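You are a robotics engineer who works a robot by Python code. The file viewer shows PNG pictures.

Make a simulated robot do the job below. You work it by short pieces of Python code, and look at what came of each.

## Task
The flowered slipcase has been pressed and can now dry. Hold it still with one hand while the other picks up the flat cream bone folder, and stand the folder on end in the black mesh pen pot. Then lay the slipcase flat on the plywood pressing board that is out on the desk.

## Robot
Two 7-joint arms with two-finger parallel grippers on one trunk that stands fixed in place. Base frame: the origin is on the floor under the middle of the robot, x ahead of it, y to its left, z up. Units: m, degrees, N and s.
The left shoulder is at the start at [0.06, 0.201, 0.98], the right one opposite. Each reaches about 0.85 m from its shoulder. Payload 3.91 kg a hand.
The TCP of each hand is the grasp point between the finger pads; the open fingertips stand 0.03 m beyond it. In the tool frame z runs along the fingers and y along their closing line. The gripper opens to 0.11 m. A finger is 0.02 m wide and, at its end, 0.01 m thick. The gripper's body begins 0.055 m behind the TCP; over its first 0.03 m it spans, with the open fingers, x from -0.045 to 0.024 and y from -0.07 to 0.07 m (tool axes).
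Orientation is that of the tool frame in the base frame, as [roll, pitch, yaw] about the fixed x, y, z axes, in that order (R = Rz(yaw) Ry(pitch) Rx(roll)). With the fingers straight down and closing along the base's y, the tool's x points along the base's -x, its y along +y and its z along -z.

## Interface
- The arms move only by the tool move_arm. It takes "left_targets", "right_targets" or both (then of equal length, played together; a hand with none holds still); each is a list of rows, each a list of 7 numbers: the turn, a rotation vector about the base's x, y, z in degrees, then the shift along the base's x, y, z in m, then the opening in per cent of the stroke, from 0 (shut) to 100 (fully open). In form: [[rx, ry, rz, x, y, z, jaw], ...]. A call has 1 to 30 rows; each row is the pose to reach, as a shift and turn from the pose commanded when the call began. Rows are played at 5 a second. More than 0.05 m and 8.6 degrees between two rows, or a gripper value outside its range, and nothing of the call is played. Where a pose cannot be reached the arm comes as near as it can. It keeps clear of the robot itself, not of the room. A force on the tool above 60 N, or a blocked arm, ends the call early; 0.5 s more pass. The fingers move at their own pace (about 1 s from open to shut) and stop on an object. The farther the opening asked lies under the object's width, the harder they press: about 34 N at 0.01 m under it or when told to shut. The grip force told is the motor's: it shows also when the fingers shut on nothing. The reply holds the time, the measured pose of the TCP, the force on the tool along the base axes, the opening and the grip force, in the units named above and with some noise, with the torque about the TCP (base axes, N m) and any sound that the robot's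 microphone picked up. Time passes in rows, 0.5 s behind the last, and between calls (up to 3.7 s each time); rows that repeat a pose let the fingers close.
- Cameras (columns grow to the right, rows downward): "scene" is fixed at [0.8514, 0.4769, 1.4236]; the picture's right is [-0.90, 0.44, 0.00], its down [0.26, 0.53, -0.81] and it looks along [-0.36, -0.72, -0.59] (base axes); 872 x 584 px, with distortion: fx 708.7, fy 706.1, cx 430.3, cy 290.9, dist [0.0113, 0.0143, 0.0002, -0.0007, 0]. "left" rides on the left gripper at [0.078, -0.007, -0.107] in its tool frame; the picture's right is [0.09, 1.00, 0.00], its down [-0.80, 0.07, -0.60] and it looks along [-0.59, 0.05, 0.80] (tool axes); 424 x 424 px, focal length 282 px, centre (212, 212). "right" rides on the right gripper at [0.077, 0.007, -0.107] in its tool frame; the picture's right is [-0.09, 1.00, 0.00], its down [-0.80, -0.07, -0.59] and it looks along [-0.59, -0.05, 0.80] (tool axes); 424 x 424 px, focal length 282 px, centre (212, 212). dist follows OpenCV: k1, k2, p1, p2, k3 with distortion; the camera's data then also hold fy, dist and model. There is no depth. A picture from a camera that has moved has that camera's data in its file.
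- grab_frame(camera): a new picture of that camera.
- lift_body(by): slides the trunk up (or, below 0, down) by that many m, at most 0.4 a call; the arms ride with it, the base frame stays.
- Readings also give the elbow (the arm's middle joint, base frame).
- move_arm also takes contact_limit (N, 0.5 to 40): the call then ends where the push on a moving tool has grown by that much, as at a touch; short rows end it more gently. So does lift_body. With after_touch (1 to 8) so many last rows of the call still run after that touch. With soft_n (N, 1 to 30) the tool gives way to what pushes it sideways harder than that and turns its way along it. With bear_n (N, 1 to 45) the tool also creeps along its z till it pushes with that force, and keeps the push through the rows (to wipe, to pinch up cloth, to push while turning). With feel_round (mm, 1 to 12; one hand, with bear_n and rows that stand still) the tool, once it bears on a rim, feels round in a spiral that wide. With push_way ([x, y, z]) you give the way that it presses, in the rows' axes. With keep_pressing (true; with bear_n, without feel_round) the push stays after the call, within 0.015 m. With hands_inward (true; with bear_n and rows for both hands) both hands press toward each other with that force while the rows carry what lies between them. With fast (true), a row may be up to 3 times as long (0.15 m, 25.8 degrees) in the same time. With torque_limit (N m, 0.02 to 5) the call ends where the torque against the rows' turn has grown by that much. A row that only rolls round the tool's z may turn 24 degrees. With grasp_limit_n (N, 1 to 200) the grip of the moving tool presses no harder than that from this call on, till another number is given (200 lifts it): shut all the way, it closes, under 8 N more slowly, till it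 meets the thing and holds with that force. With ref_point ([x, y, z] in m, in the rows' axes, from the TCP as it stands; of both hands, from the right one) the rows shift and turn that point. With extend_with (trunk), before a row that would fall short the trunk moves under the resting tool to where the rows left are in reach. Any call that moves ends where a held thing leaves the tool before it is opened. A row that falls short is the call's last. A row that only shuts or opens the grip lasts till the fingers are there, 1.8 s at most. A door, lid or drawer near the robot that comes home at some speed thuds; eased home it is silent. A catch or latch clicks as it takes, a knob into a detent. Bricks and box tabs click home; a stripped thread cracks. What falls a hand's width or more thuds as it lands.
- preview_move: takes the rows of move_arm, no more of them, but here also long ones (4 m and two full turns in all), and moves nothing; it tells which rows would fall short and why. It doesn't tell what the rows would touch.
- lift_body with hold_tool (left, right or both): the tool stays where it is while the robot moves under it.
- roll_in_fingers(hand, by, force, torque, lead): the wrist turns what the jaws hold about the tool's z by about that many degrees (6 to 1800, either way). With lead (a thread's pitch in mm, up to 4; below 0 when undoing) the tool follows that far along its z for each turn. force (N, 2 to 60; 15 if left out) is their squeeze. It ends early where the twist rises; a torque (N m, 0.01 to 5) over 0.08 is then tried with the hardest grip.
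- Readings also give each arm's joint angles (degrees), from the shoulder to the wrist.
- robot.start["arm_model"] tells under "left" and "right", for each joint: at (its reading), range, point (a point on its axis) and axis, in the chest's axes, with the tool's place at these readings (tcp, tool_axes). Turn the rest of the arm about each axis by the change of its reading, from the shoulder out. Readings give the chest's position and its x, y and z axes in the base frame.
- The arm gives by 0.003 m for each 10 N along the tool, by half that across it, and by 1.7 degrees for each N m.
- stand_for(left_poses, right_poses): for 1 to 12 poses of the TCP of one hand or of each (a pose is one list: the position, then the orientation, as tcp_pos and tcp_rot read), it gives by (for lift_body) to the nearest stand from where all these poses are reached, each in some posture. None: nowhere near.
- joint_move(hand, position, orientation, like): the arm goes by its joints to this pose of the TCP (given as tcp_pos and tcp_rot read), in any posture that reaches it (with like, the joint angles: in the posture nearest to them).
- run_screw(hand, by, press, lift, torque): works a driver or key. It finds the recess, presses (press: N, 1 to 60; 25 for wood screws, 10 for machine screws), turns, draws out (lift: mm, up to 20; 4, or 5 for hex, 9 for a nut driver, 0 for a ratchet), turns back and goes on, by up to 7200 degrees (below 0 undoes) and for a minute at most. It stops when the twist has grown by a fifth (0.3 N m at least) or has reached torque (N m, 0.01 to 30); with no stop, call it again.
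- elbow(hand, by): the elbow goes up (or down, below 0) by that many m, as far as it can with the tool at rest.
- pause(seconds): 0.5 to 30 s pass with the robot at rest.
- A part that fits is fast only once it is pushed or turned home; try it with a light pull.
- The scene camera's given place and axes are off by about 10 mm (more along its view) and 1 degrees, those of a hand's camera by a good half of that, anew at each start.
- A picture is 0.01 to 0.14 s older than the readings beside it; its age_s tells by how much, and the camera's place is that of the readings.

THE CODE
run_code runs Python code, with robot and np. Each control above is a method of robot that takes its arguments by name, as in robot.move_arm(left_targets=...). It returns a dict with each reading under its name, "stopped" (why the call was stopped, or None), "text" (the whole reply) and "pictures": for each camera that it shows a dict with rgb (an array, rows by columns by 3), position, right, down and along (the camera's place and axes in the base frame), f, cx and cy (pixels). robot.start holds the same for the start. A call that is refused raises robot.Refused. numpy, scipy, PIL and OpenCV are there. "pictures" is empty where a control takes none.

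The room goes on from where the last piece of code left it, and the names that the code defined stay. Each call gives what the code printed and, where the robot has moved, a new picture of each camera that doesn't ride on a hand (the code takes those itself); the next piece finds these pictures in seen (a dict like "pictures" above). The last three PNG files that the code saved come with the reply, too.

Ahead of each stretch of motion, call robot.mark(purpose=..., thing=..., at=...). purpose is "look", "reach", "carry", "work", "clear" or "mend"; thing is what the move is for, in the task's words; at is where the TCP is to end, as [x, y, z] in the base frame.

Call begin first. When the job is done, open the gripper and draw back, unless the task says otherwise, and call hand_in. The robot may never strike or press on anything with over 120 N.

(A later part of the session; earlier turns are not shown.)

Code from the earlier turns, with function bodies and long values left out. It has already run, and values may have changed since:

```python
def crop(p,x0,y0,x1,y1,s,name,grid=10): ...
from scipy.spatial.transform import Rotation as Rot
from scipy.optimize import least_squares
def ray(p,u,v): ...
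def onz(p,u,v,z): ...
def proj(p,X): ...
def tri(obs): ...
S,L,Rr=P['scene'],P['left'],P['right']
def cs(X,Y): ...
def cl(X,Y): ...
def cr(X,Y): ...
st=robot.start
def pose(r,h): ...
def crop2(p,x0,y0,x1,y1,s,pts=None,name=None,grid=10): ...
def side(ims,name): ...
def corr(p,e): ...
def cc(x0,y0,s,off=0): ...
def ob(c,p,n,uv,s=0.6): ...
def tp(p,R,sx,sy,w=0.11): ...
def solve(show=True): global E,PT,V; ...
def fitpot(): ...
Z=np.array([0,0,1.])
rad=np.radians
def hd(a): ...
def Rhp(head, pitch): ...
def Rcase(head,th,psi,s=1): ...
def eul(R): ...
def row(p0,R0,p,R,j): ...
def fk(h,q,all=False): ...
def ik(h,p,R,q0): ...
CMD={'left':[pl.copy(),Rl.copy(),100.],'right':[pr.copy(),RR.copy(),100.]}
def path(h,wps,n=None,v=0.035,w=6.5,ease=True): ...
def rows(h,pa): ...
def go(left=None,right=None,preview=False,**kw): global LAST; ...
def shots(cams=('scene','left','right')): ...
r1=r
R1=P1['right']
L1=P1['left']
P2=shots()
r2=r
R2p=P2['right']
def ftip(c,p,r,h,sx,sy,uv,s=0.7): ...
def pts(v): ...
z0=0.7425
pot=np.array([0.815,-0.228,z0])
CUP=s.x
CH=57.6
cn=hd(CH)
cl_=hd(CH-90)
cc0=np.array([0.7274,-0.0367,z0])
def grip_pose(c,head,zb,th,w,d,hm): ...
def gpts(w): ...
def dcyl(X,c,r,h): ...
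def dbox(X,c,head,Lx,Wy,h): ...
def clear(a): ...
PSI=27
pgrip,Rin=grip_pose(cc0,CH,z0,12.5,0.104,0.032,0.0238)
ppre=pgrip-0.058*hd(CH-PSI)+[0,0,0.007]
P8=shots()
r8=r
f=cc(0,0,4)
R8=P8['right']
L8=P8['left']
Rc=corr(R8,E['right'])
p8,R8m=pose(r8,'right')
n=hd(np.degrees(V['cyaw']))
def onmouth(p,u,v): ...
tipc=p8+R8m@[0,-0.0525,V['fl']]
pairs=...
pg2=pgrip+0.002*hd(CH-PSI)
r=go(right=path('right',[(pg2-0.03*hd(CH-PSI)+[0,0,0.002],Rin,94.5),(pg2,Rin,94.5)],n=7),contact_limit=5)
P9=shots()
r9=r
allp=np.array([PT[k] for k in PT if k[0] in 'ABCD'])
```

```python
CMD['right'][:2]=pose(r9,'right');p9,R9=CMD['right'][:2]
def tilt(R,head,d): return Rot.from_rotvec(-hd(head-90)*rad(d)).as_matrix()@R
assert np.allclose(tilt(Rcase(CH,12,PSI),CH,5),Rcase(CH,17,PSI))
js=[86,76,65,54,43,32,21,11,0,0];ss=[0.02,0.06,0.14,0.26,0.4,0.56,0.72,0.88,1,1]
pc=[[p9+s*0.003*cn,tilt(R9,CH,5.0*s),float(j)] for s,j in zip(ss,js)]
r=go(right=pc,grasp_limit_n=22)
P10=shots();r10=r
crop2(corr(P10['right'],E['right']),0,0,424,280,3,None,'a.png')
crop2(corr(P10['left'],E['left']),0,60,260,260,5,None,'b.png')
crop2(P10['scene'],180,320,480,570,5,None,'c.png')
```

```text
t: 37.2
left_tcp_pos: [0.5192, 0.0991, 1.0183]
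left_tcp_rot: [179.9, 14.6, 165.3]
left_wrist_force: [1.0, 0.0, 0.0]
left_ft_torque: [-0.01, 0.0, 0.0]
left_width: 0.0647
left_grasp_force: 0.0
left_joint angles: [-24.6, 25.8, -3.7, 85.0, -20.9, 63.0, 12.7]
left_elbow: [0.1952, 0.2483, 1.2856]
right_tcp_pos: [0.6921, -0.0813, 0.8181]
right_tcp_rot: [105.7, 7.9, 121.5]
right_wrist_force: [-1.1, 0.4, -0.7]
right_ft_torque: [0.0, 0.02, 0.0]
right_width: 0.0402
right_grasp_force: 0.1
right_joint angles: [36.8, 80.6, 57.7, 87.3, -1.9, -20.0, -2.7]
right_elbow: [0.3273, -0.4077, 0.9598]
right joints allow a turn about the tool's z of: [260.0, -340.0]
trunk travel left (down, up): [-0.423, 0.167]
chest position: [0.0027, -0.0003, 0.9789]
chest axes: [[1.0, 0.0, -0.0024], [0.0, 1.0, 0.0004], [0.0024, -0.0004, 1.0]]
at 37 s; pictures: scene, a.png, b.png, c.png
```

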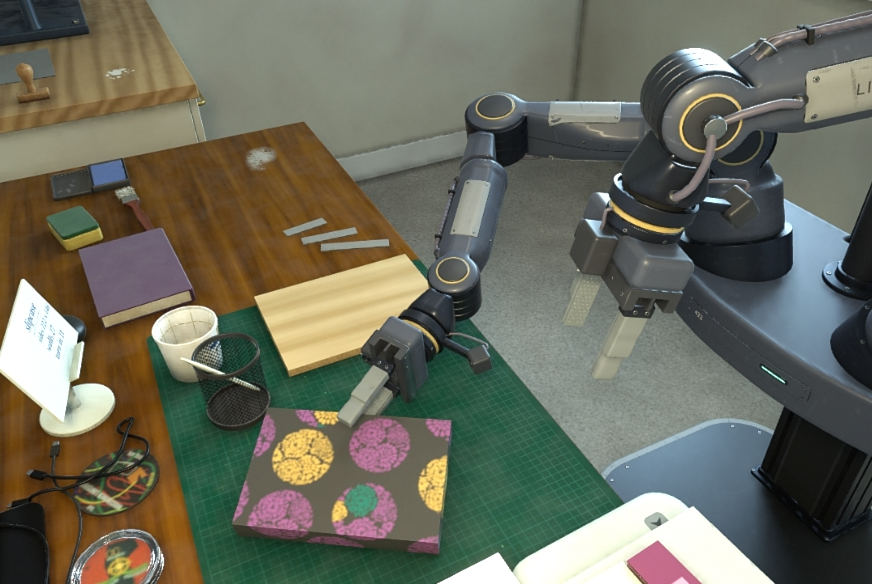

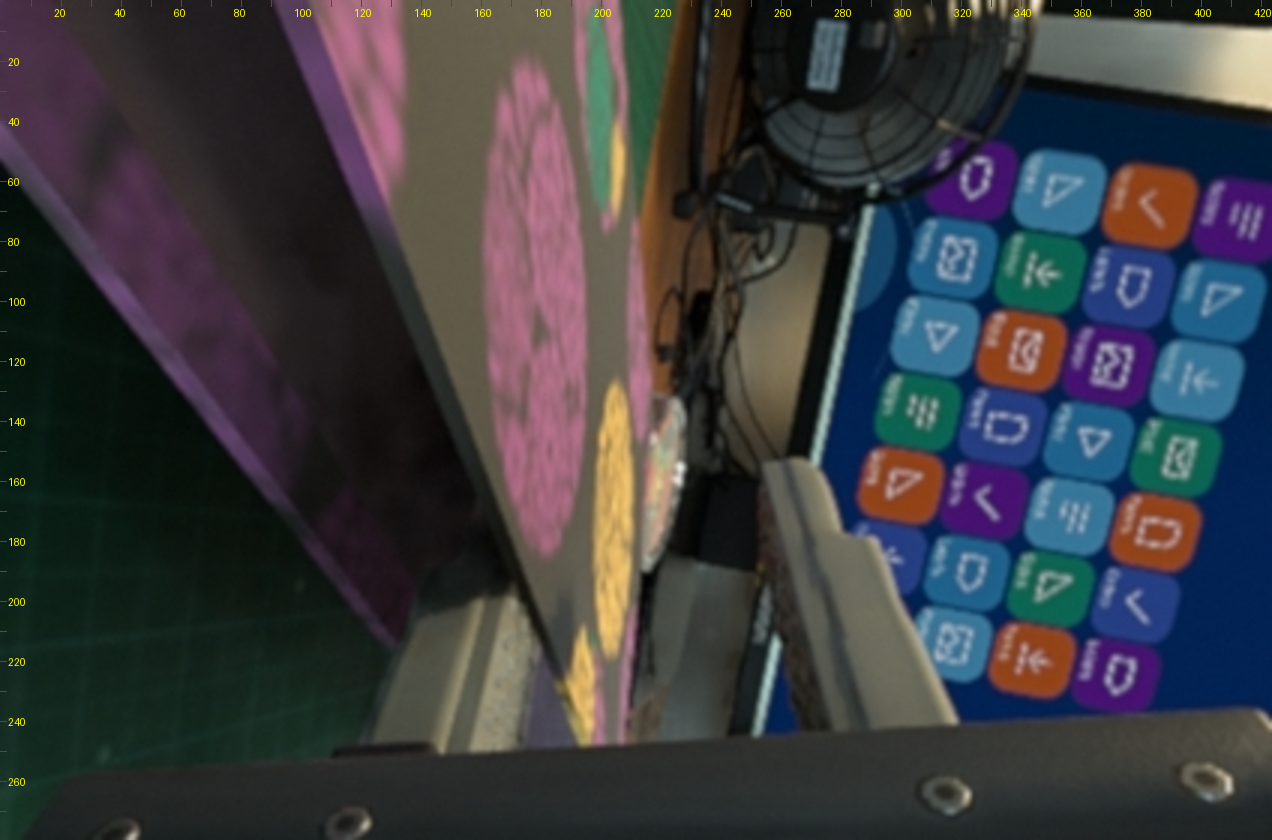

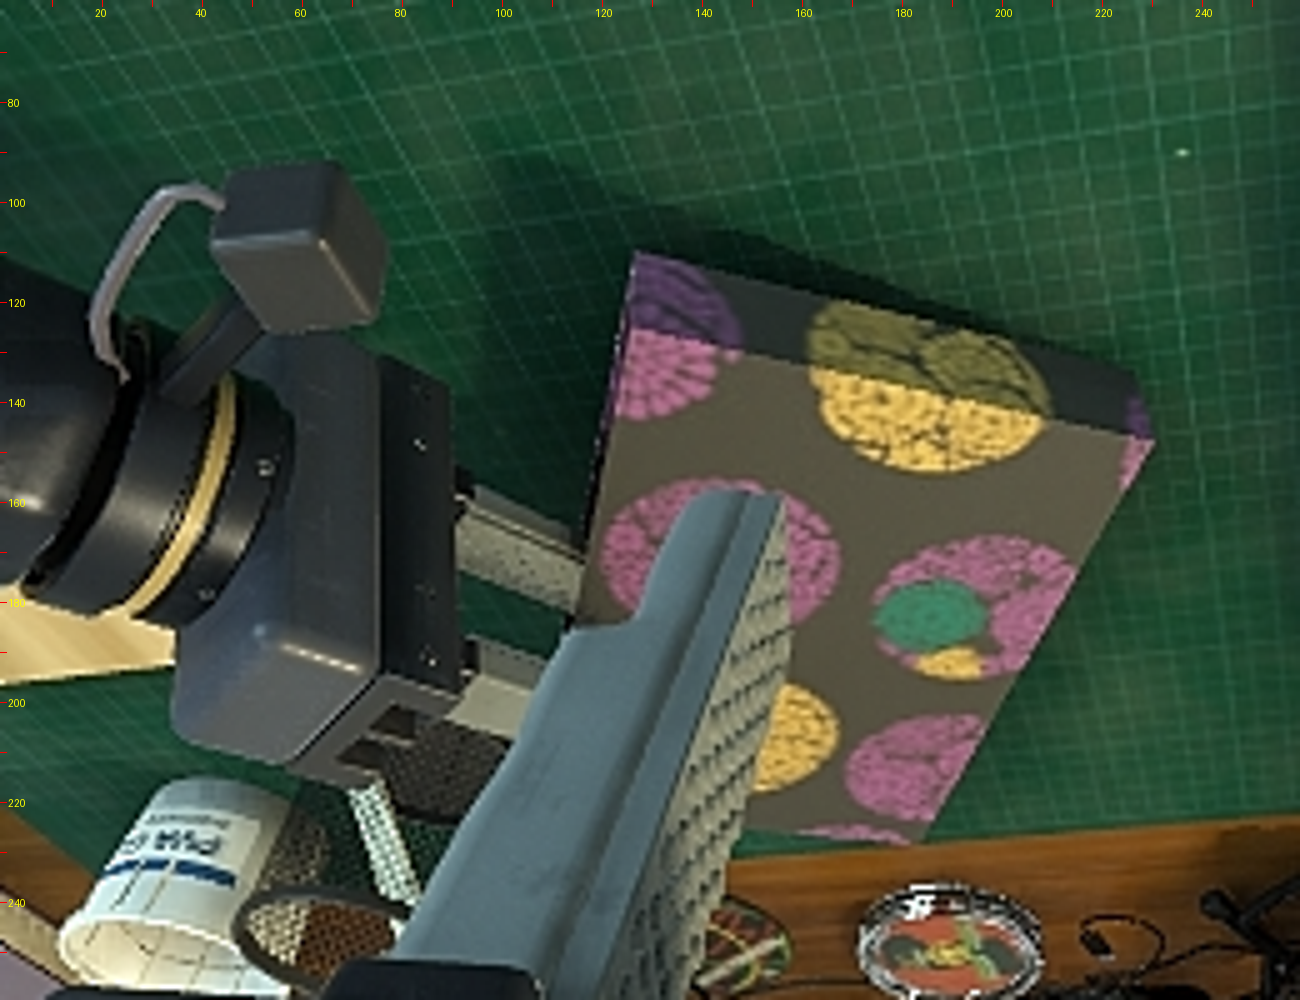

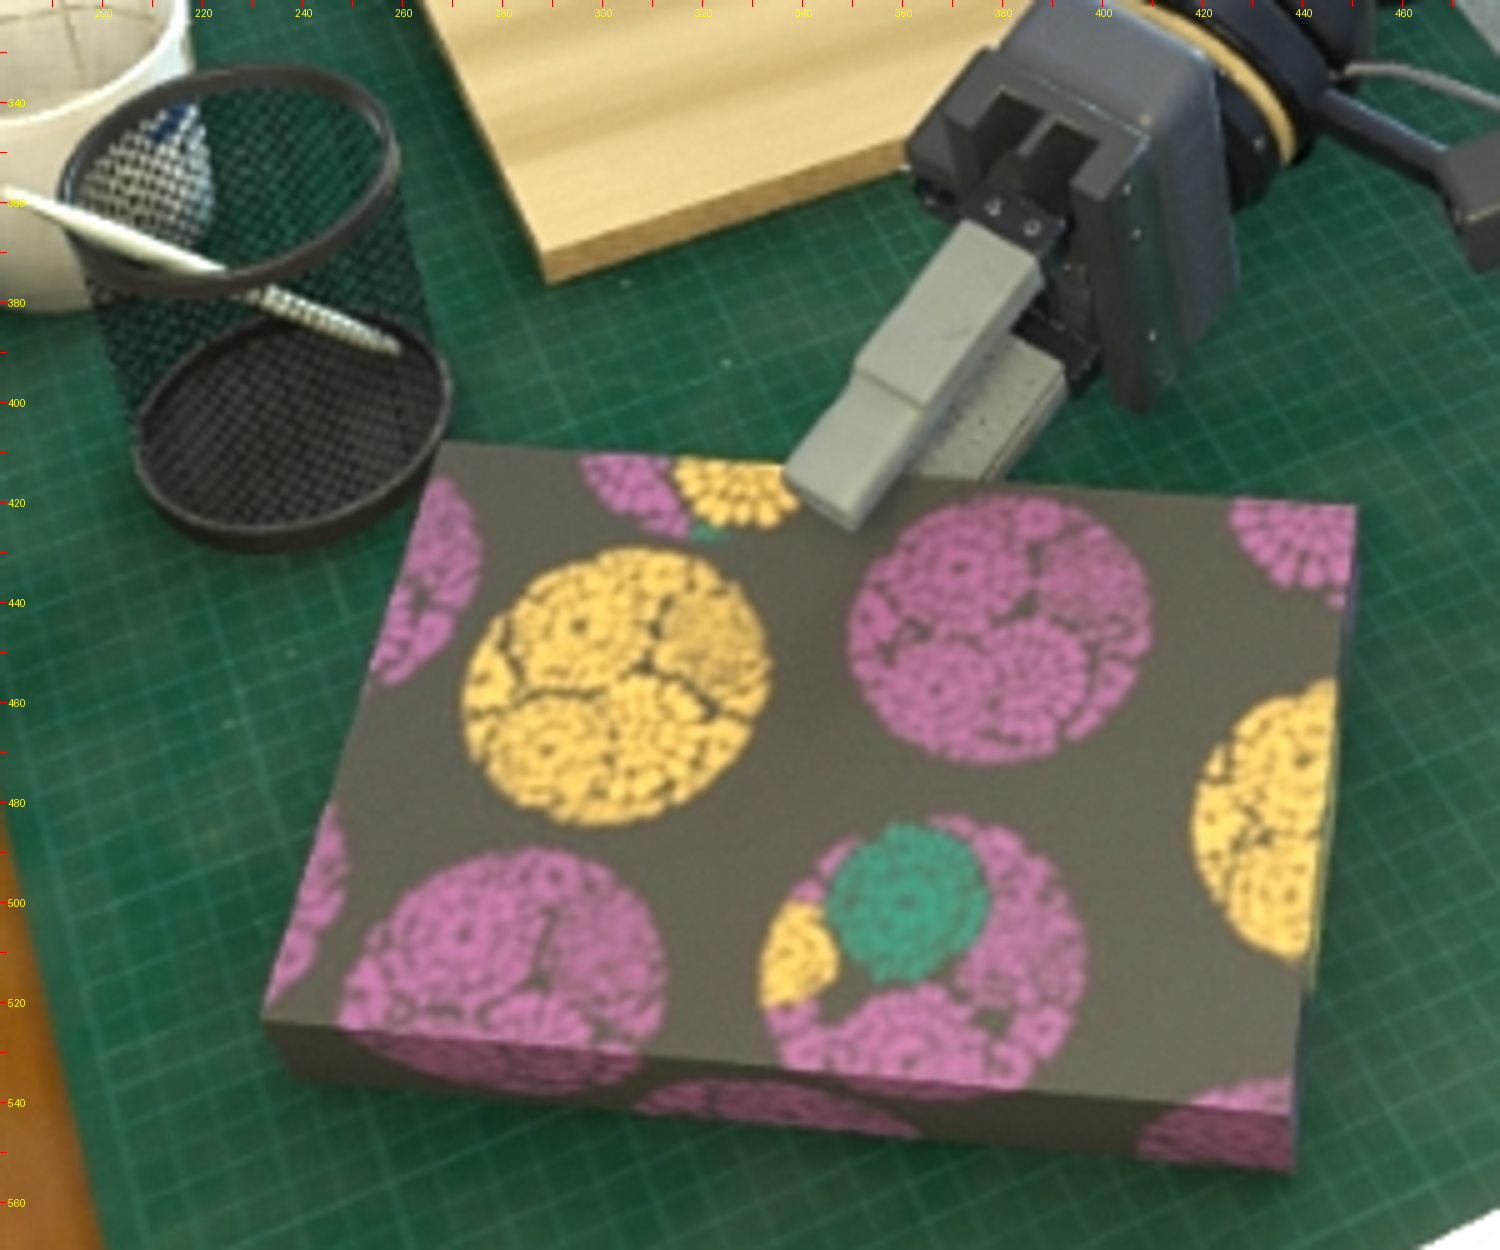

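```python
r=go(right=[list(CMD['right'])]*3)
P10=shots();r10=r
crop2(corr(P10['right'],E['right']),0,0,424,280,3,None,'a.png')
crop2(P10['scene'],180,320,480,570,5,None,'c.png')
```

```text
t: 39.5
left_tcp_pos: [0.5192, 0.0991, 1.0183]
left_tcp_rot: [179.9, 14.6, 165.3]
left_wrist_force: [0.2, 0.1, 0.2]
left_mean force: [-0.36, -0.09, -0.25]
left_ft_torque: [0.04, 0.01, 0.02]
left_width: 0.0647
left_grasp_force: 0.0
left_joint angles: [-24.6, 25.7, -3.7, 85.0, -20.9, 63.0, 12.7]
left_elbow: [0.194, 0.2483, 1.2832]
right_tcp_pos: [0.6919, -0.0813, 0.8162]
right_tcp_rot: [106.0, 8.1, 121.6]
right_wrist_force: [0.6, -0.3, -0.6]
right_mean force: [-0.21, -0.16, -0.05]
right_ft_torque: [-0.04, 0.07, -0.01]
right_width: 0.002
right_grasp_force: 20.9
right_joint angles: [36.7, 80.5, 57.5, 87.3, -1.8, -20.1, -2.7]
right_elbow: [0.3268, -0.4083, 0.9621]
right joints allow a turn about the tool's z of: [260.0, -340.0]
trunk travel left (down, up): [-0.423, 0.167]
chest position: [0.0028, -0.0003, 0.9789]
chest axes: [[1.0, 0.0, -0.0024], [0.0, 1.0, 0.0004], [0.0024, -0.0004, 1.0]]
at 40 s; pictures: scene, a.png, c.png
```

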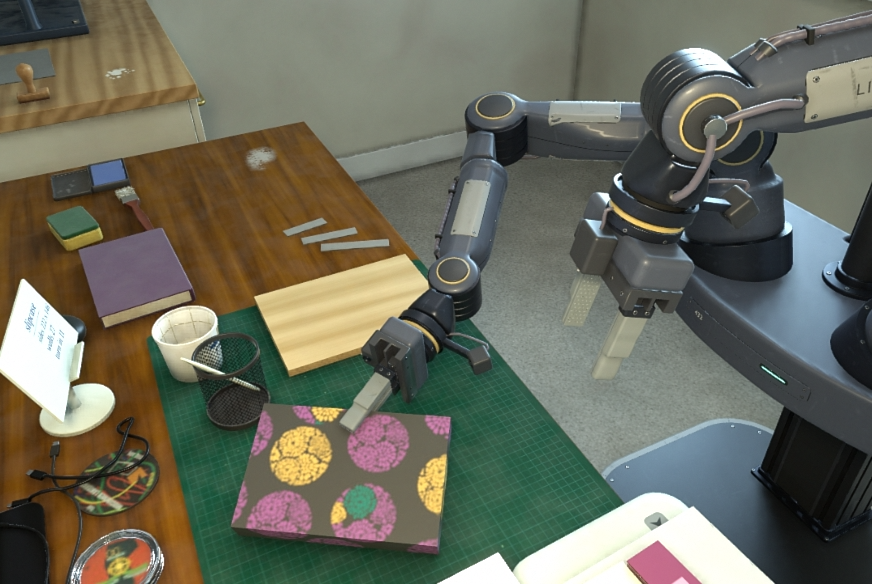

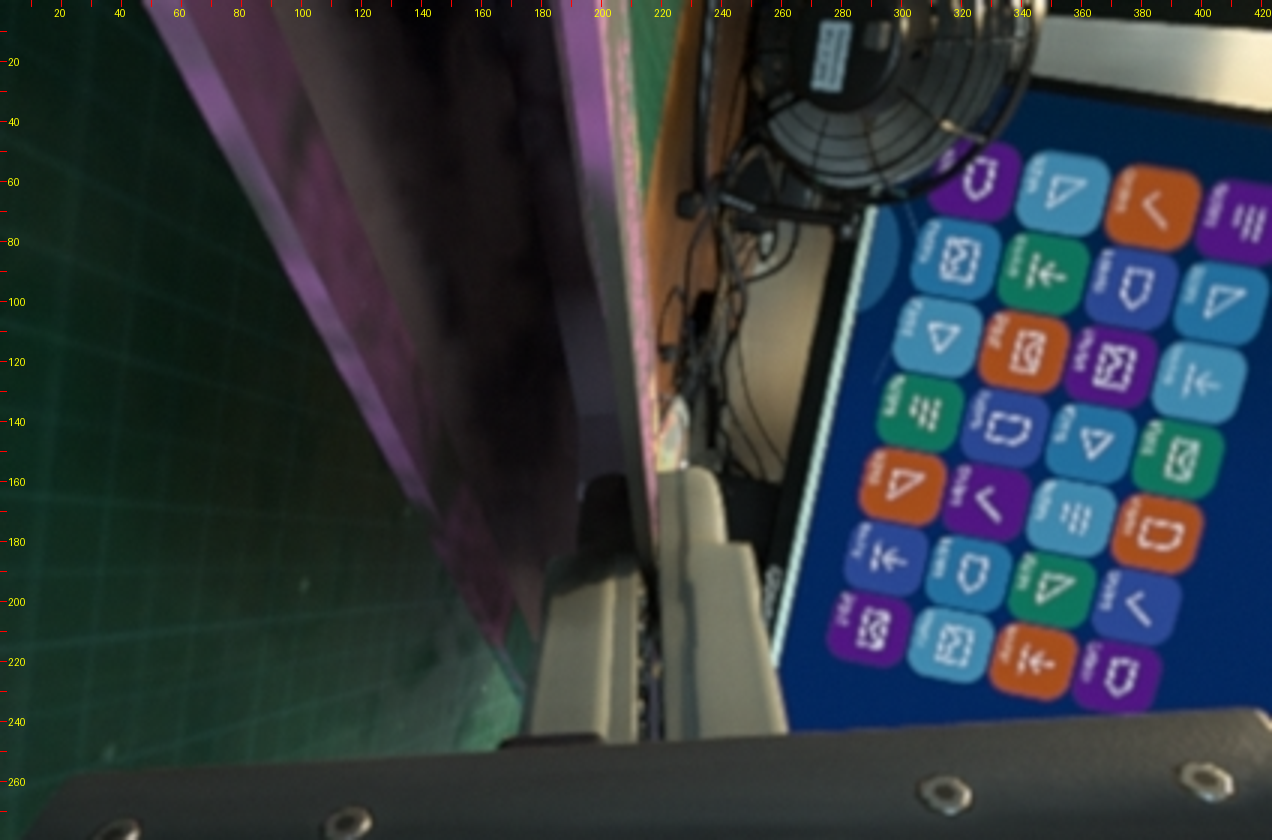

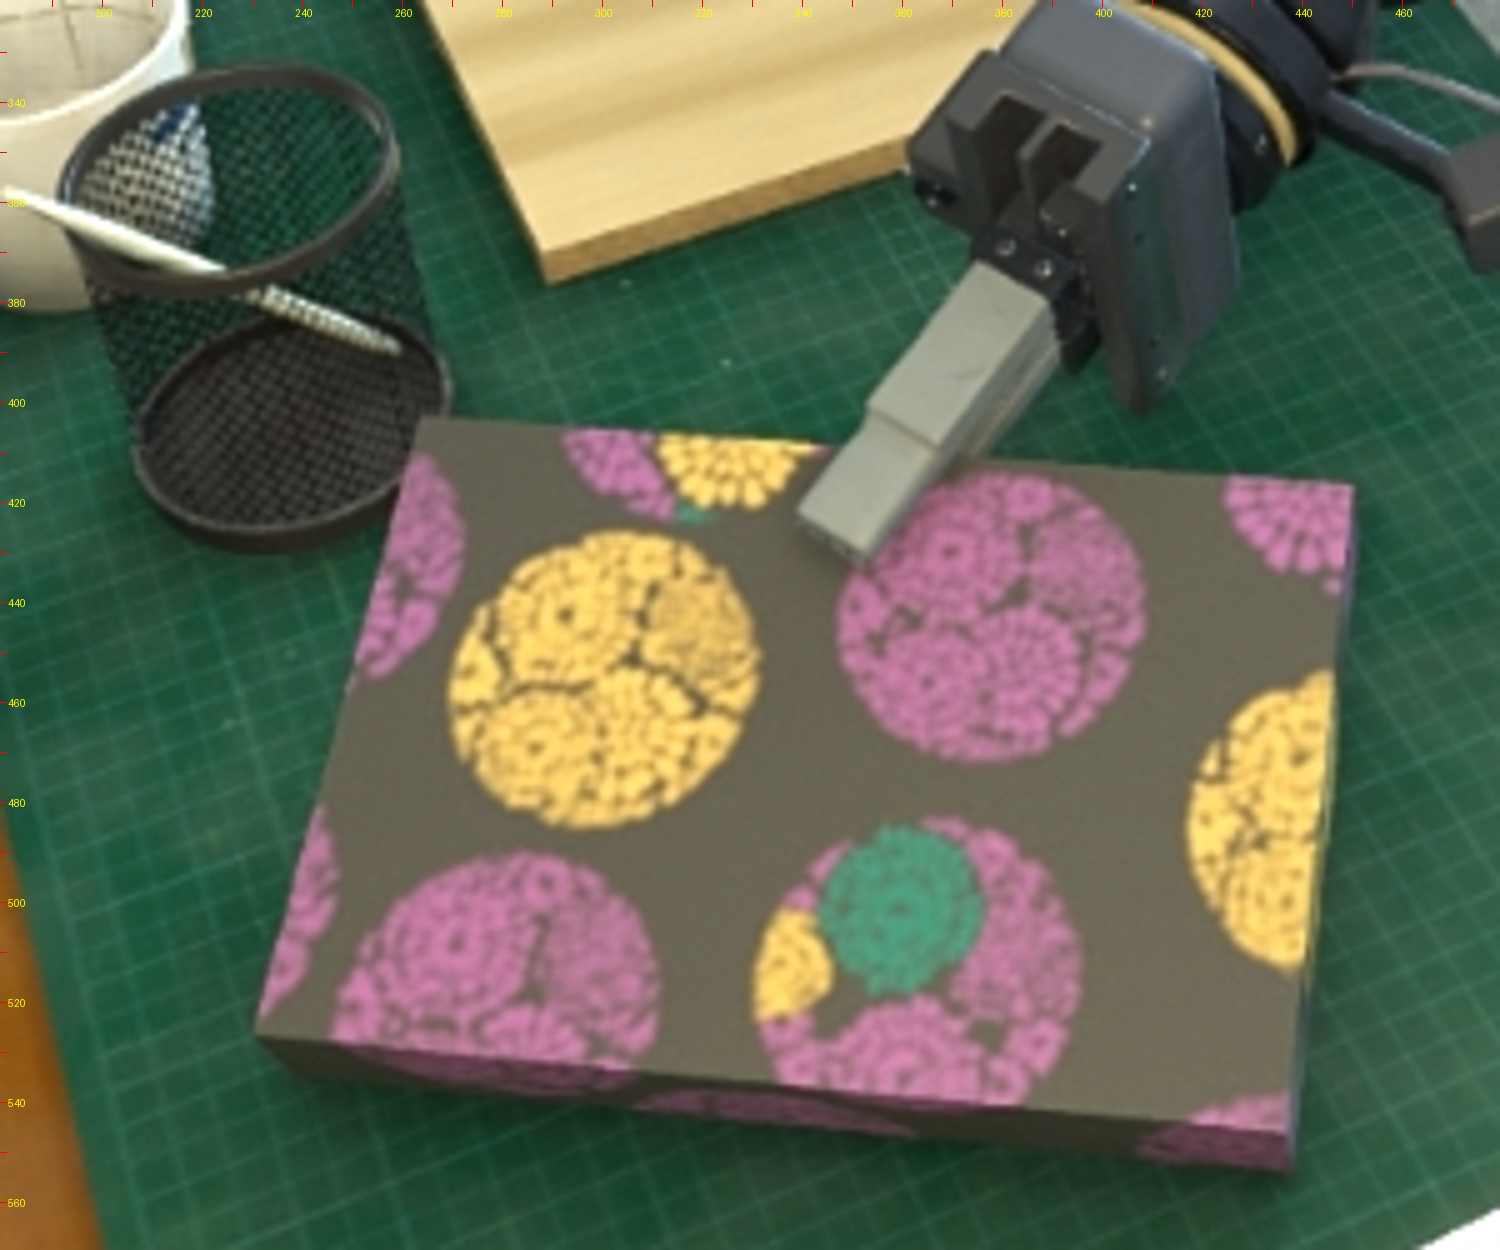

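```python
Sc=corr(S,E['scene'])
BOX={k+t:np.array([a*V['cL']/2,b*V['cW']/2,V['cH']*(t=='t')]) for k,a,b in [('A',-1,-1),('B',1,-1),('C',-1,1),('D',1,1)] for t in 'bt'}
def fitbox(obs,c0,R0):
    def res(x):
        R=Rot.from_rotvec(x[3:]).as_matrix()@R0
        return np.concatenate([proj(p,x[:3]+R@BOX[k])[0]-uv for p,k,uv in obs])
    s=least_squares(res,np.r_[c0,0,0,0]);R=Rot.from_rotvec(s.x[3:]).as_matrix()@R0
    print('box',s.x[:3],Rot.from_matrix(R).as_euler('xyz',degrees=True),np.abs(s.fun).max());return s.x[:3],R
cb,Rb=fitbox([(Sc,'At',cs(1353,486)),(Sc,'Bt',cs(419,414)),(Sc,'Ct',cs(1288,1126)),(Sc,'Dt',cs(253,1034)),(Sc,'Cb',cs(1293,1172))],cc0,np.stack([cl_,cn,Z],1))
print(cb+Rb@BOX['Cb'],cb+Rb@BOX['Db'],PT['Cb'],PT['Db'])
CMD['right'][:2]=pose(r10,'right');p10,R10=CMD['right'][:2]
spine=(PT['Cb']+PT['Db'])/2+0.001*cn
bc=np.array([0.6086,-0.348,z0]);dyaw=90-57.3
Ry=lambda a:Rot.from_euler('z',a,degrees=True).as_matrix()
sp_t=np.array([bc[0],bc[1]+0.073,spine[2]+0.0125])
pput=sp_t+Ry(dyaw)@(p10-spine);Rput=Ry(dyaw)@R10;print(pput)
pa=path('right',[(p10+[-0.012,0.002,0.035],Ry(2)@R10,0),([0.62,-0.11,0.872],Ry(14)@R10,0),([0.59,-0.22,0.875],Ry(26)@R10,0),([0.596,-0.36,0.868],Rput,0),(pput+[0,0,0.016],Rput,0)],v=0.027)
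edge=np.array([BOX[a+t]+(BOX[b+t]-BOX[a+t])*s for a,b in('AB','BD','DC','CA') for t in 'bt' for s in np.linspace(0,1,15)])
inh=(cb+edge@Rb.T-p10)@R10
for a in pa:
    X=a[0]+inh@a[1].T;print(a[0],np.array([dcyl(X,pot,.041,.2),dcyl(X,CUP,.044,.2),dbox(X,bc,90,.26,.19,.013)]))
go(right=pa+[[pput,Rput,0],[pput,tilt(Rput,90,-5),94],[pput-0.055*hd(63),tilt(Rput,90,-5),94],[pput+[-0.09,-0.06,0.12],tilt(Rput,90,5),94]],preview=True)
```

```text
box [ 0.7317 -0.0324  0.7696] [-16.792   -0.6558 -32.3843] 0.4149740644290887
[0.6761 0.0855 0.7472] [ 0.8624 -0.0326  0.7498] [0.6747 0.0832 0.7435] [ 0.8598 -0.0367  0.7435]
[ 0.6017 -0.4047  0.8287]
[ 0.6899 -0.0801  0.8278] [0.0437 0.1551 0.1242]
[ 0.6829 -0.0793  0.8471] [0.0484 0.1595 0.1332]
[ 0.6669 -0.0824  0.8593] [0.0557 0.166  0.1379]
[ 0.6411 -0.0939  0.8677] [0.0654 0.1726 0.1381]
[ 0.6208 -0.1089  0.8719] [0.0723 0.1755 0.1358]
[ 0.6106 -0.1268  0.8731] [0.0715 0.1705 0.1283]
[ 0.6016 -0.1505  0.874 ] [0.069  0.1611 0.1176]
[ 0.5948 -0.1772  0.8746] [0.0674 0.1494 0.1067]
[ 0.5907 -0.2044  0.8749] [0.067  0.137  0.0987]
[ 0.59   -0.2298  0.875 ] [0.0652 0.1247 0.0924]
[ 0.5905 -0.2551  0.8746] [0.0635 0.1135 0.0857]
[ 0.5914 -0.2808  0.8738] [0.0625 0.1042 0.0784]
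[ 0.5926 -0.3064  0.8725] [0.0621 0.0976 0.0694]
[ 0.5941 -0.3315  0.8707] [0.0619 0.0944 0.06  ]
[ 0.5957 -0.3557  0.8685] [0.0612 0.0929 0.0508]
[ 0.5979 -0.3786  0.8617] [0.0597 0.0907 0.0378]
[ 0.6004 -0.3961  0.8506] [0.0603 0.0883 0.0261]
[ 0.6017 -0.4047  0.8447] [0.0616 0.087  0.0202]
every row is in reach
at 40 s; pictures: scene
```

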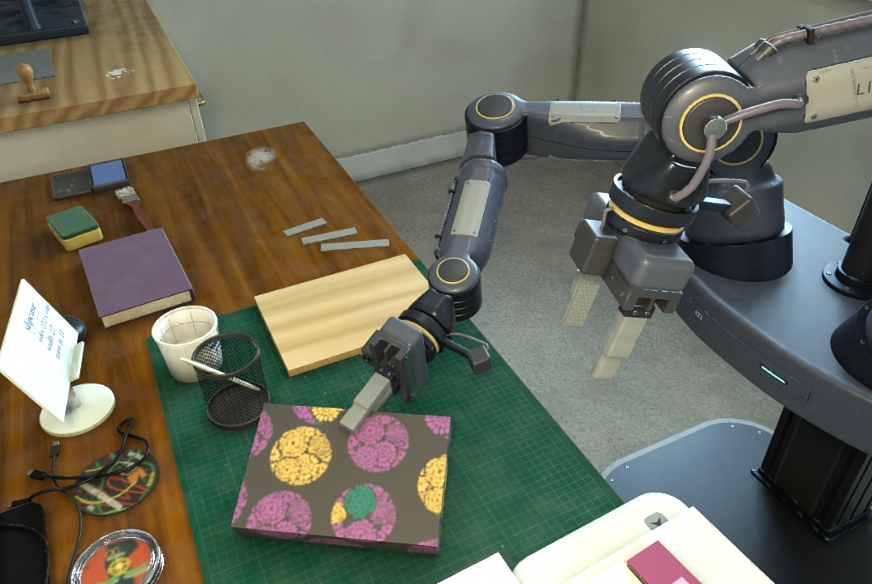

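```python
robot.mark(purpose='carry',thing='flowered slipcase',at=[float(a) for a in pput])
r=go(right=pa)
P11=shots();r11=r
p,R=pose(r,'right')
X=p+((cb+np.array(list(BOX.values()))@Rb.T-p10)@R10)@R.T
crop2(corr(P11['scene'],E['scene']),230,200,480,390,6,X,'c.png')
crop2(corr(P11['right'],E['right']),0,0,424,280,3,np.array([PT[k] for k in PT if k[0]=='b']),'a.png')
```

```text
t: 43.6
left_tcp_pos: [0.5192, 0.0985, 1.0183]
left_tcp_rot: [179.9, 14.6, 165.3]
left_wrist_force: [0.3, -0.8, 0.5]
left_ft_torque: [0.01, 0.01, 0.01]
left_width: 0.0647
left_grasp_force: 0.0
left_joint angles: [-24.5, 25.8, -3.7, 85.0, -20.8, 62.9, 12.6]
left_elbow: [0.192, 0.2468, 1.2872]
right_tcp_pos: [0.6014, -0.405, 0.8459]
right_tcp_rot: [105.9, 7.7, 154.4]
right_wrist_force: [0.4, 0.7, -2.4]
right_ft_torque: [-0.08, -0.02, 0.01]
right_width: 0.002
right_grasp_force: 20.3
right_joint angles: [61.9, 73.5, 65.1, 49.5, -3.8, 73.9, -17.2]
right_elbow: [0.2107, -0.5041, 0.9737]
right joints allow a turn about the tool's z of: [210.0, -170.0]
trunk travel left (down, up): [-0.423, 0.167]
chest position: [0.0025, -0.0011, 0.9789]
chest axes: [[1.0, 0.0, -0.0022], [0.0, 1.0, 0.0012], [0.0022, -0.0012, 1.0]]
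at 44 s; pictures: scene, c.png, a.png
```

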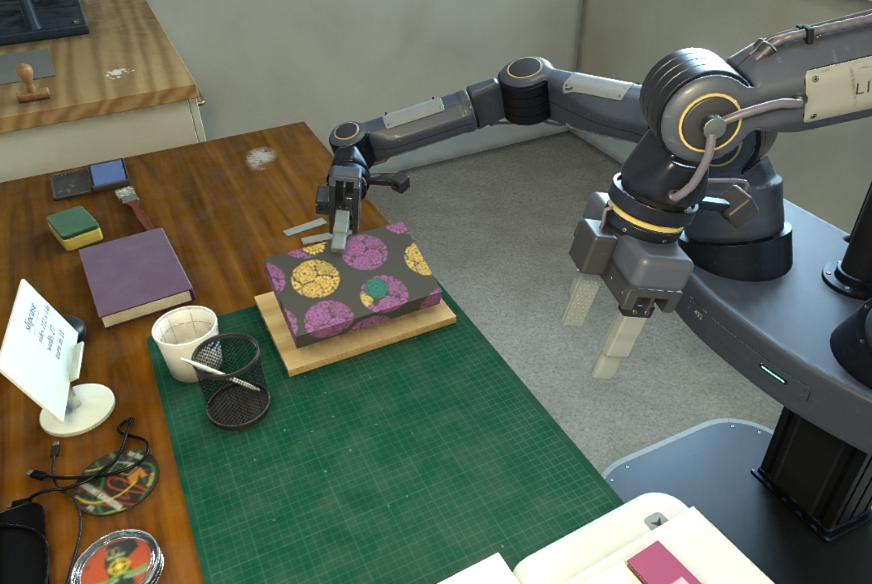

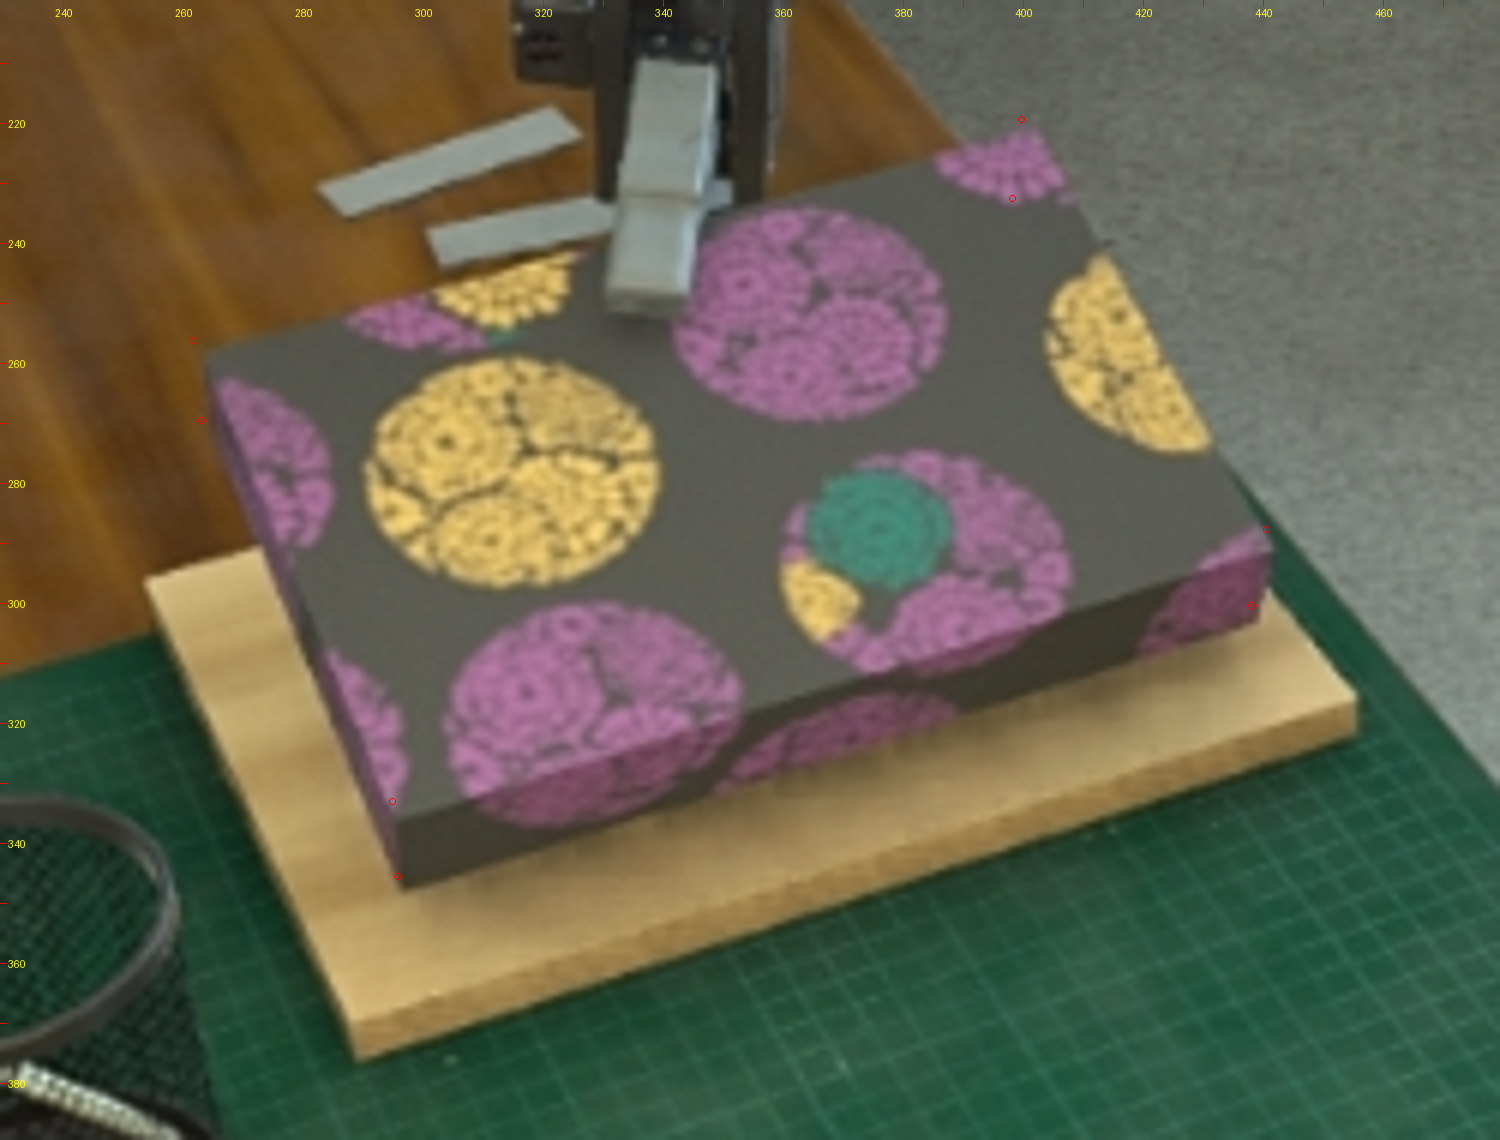

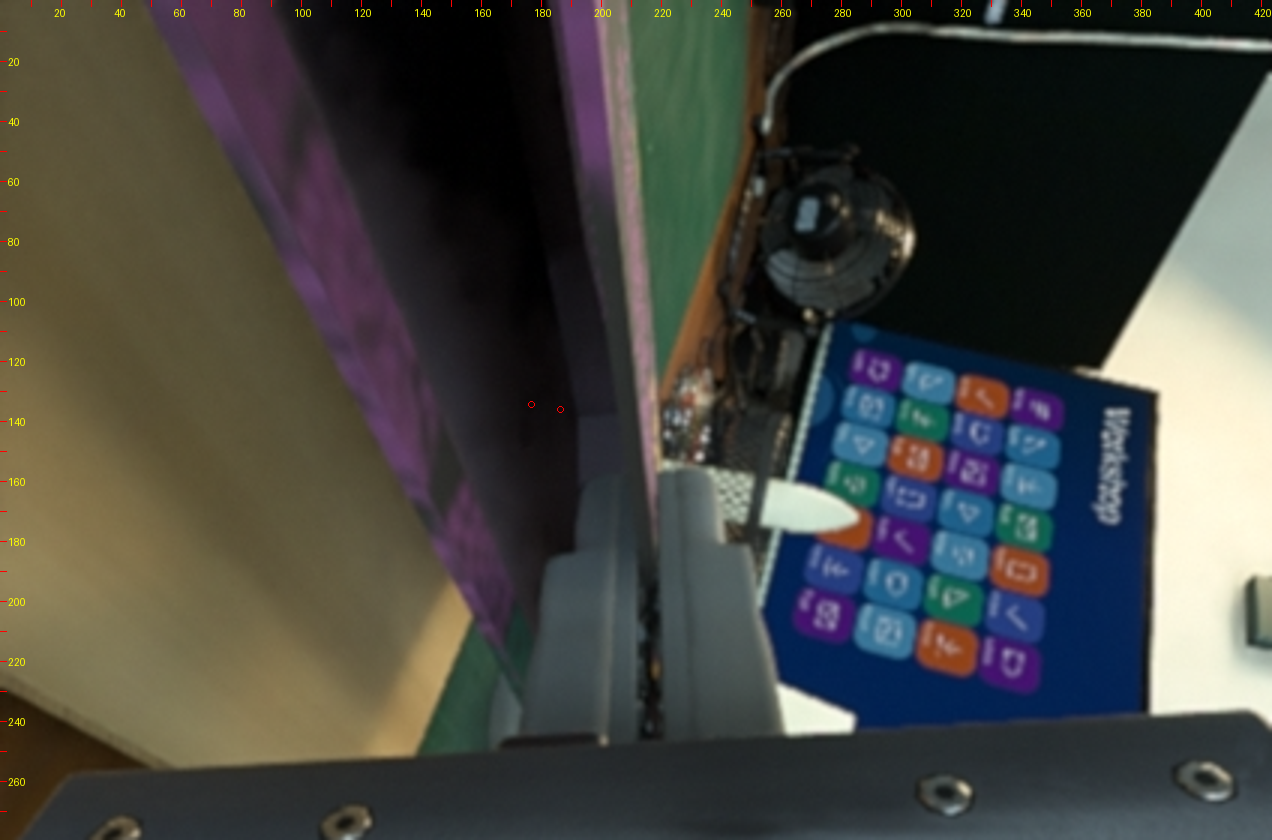

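```python
f=cc(230,200,6)
c2,Rb2=fitbox([(Sc,'At',f(1034,130)),(Sc,'Bt',f(204,355)),(Sc,'Ct',f(1274,545)),(Sc,'Dt',f(397,817)),(Sc,'Cb',f(1257,621)),(Sc,'Db',f(401,891))],bc,Ry(dyaw)@Rb)
print(c2+Rb2@BOX['Cb'],c2+Rb2@BOX['Db'],PT['b2t'],PT['b1t'])
CMD['right'][:2]=pose(r11,'right')
r=go(right=[[pput+[0,0,d],Rput,0.] for d in (0.012,0.007,0.003,0.001,-0.0005,-0.0015)],contact_limit=2.5)
P12=shots();r12=r
crop2(P12['scene'],230,200,480,390,6,None,'c.png')
```

```text
box [ 0.6063 -0.3413  0.7954] [-16.7575   0.3223  -0.5217] 0.3165524026413209
[ 0.4966 -0.2705  0.775 ] [ 0.7171 -0.2725  0.7737] [ 0.4781 -0.2533  0.7562] [ 0.7378 -0.2543  0.7562]
t: 45.1
left_tcp_pos: [0.5188, 0.0987, 1.0182]
left_tcp_rot: [179.9, 14.6, 165.3]
left_wrist_force: [0.5, -0.2, -0.3]
left_ft_torque: [-0.04, -0.01, -0.02]
left_width: 0.0647
left_grasp_force: 0.1
left_joint angles: [-24.5, 25.8, -3.7, 85.0, -20.8, 63.0, 12.6]
left_elbow: [0.192, 0.2468, 1.2872]
right_tcp_pos: [0.6029, -0.4059, 0.8283]
right_tcp_rot: [105.7, 7.9, 154.4]
right_wrist_force: [0.6, -0.3, 1.8]
right_ft_torque: [0.15, 0.17, 0.02]
right_width: 0.002
right_grasp_force: 21.8
right_joint angles: [61.5, 75.5, 64.5, 48.0, -4.0, 74.2, -18.9]
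right_elbow: [0.2153, -0.4991, 0.9604]
right joints allow a turn about the tool's z of: [210.0, -170.0]
trunk travel left (down, up): [-0.423, 0.167]
chest position: [0.002, -0.0015, 0.9795]
chest axes: [[1.0, 0.0, -0.0021], [0.0, 1.0, 0.0012], [0.0021, -0.0012, 1.0]]
at 45 s; pictures: scene, c.png
```

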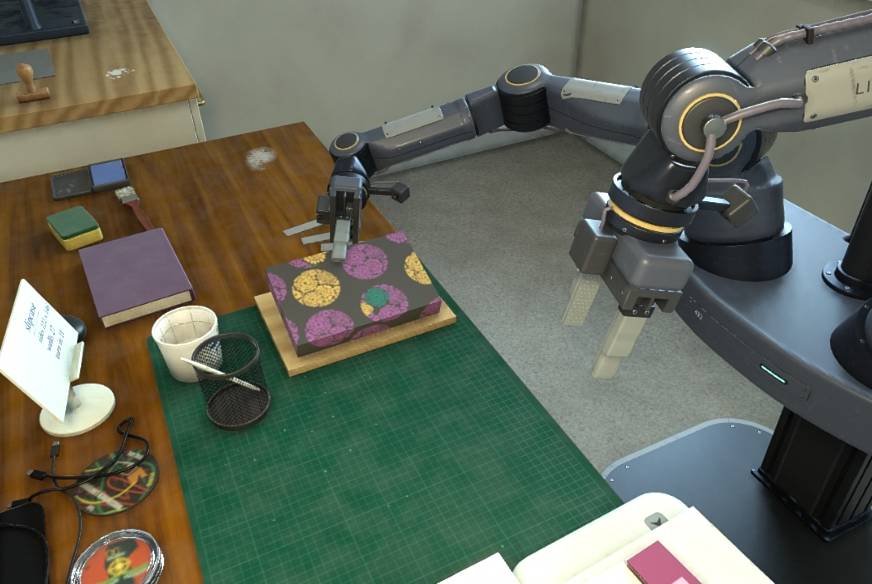

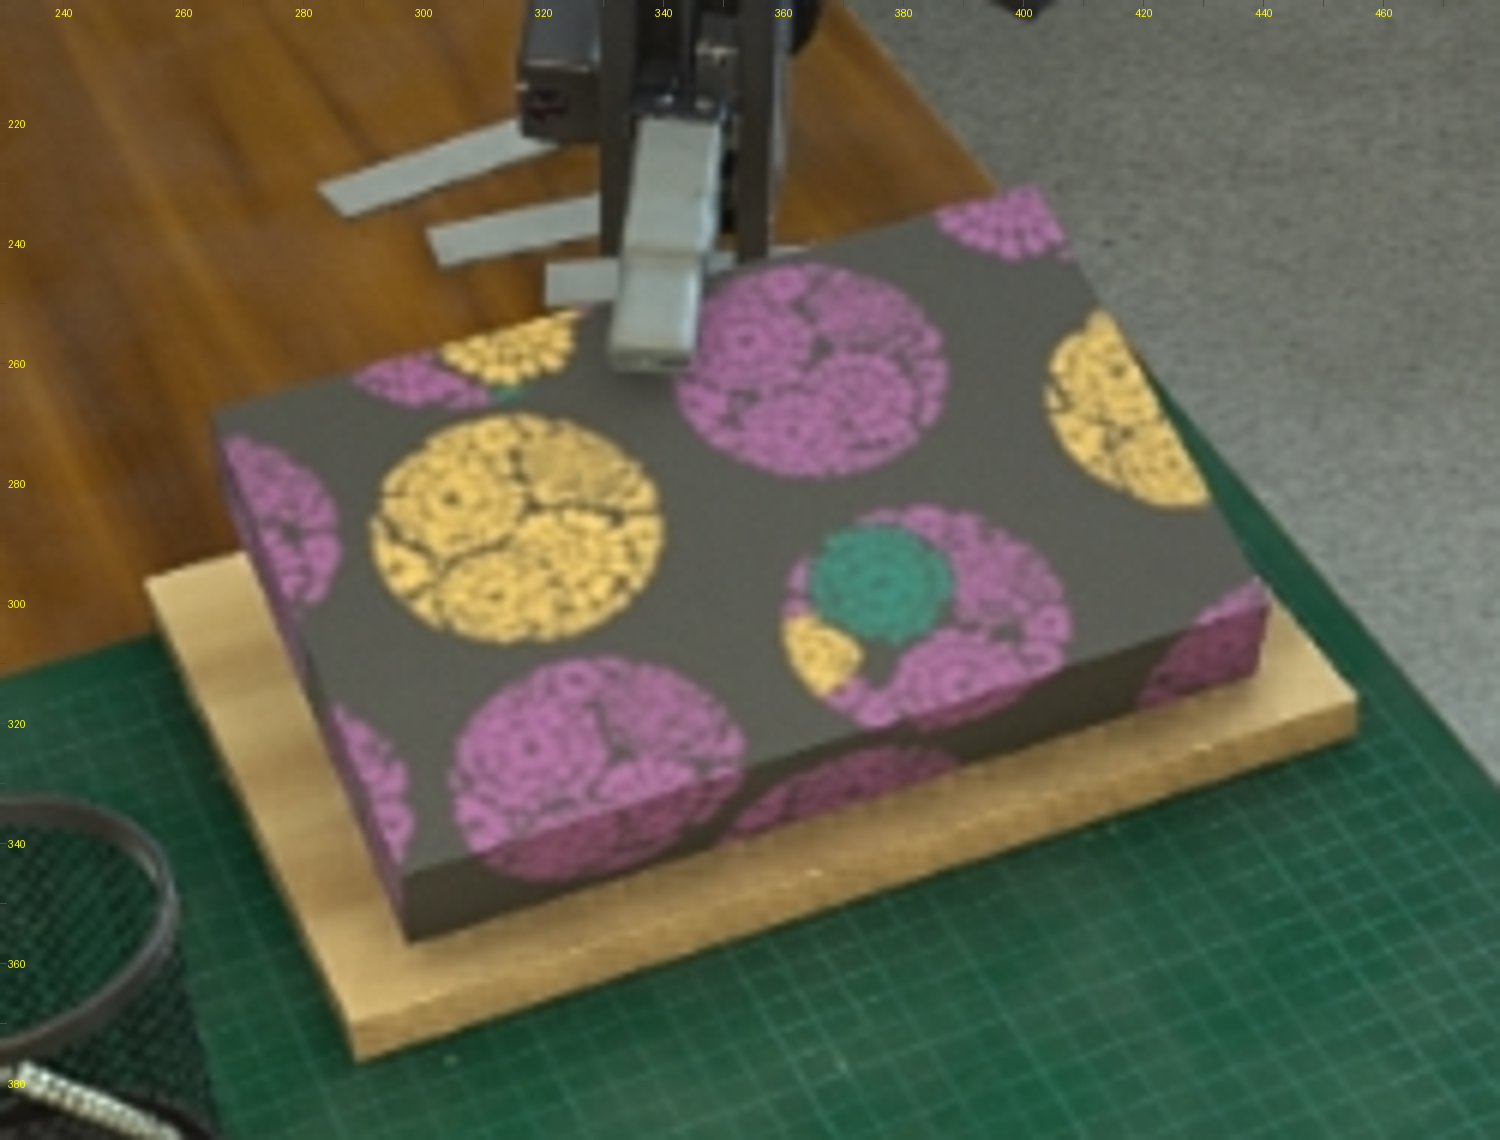

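```python
pc0=CMD['right'][0].copy()
js=[11,21,32,43,54,65,76,86,94,94,94];ss=[0.08,0.22,0.38,0.54,0.7,0.84,0.94,1,1,1,1]
pc=[[pc0+s*np.array([0,-0.003,0.0022]),tilt(Rput,90,-5.0*s),float(j)] for s,j in zip(ss,js)]
r=go(right=pc)
P13=shots();r13=r
crop2(P13['scene'],230,200,480,390,6,None,'c.png')
crop2(P13['right'],0,0,424,280,3,None,'a.png')
```

```text
t: 47.4
left_tcp_pos: [0.5189, 0.0988, 1.0181]
left_tcp_rot: [179.9, 14.6, 165.3]
left_wrist_force: [0.7, 0.9, 0.5]
left_mean force: [0.13, 0.21, -0.13]
left_ft_torque: [-0.03, 0.0, -0.01]
left_width: 0.0647
left_grasp_force: 0.0
left_joint angles: [-24.5, 25.8, -3.7, 85.0, -20.8, 63.0, 12.6]
left_elbow: [0.192, 0.2468, 1.2872]
right_tcp_pos: [0.6033, -0.4088, 0.8289]
right_tcp_rot: [101.6, 6.1, 153.8]
right_wrist_force: [0.4, -0.2, 0.5]
right_mean force: [0.26, -0.02, -0.33]
right_ft_torque: [0.0, 0.01, 0.02]
right_width: 0.1033
right_grasp_force: 0.1
right_joint angles: [61.1, 77.5, 65.5, 45.0, -1.9, 77.1, -18.5]
right_elbow: [0.2189, -0.4958, 0.9472]
right joints allow a turn about the tool's z of: [200.0, -170.0]
trunk travel left (down, up): [-0.423, 0.167]
chest position: [0.002, -0.0014, 0.9794]
chest axes: [[1.0, 0.0, -0.0021], [0.0, 1.0, 0.0012], [0.0021, -0.0012, 1.0]]
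at 47 s; pictures: scene, c.png, a.png
```

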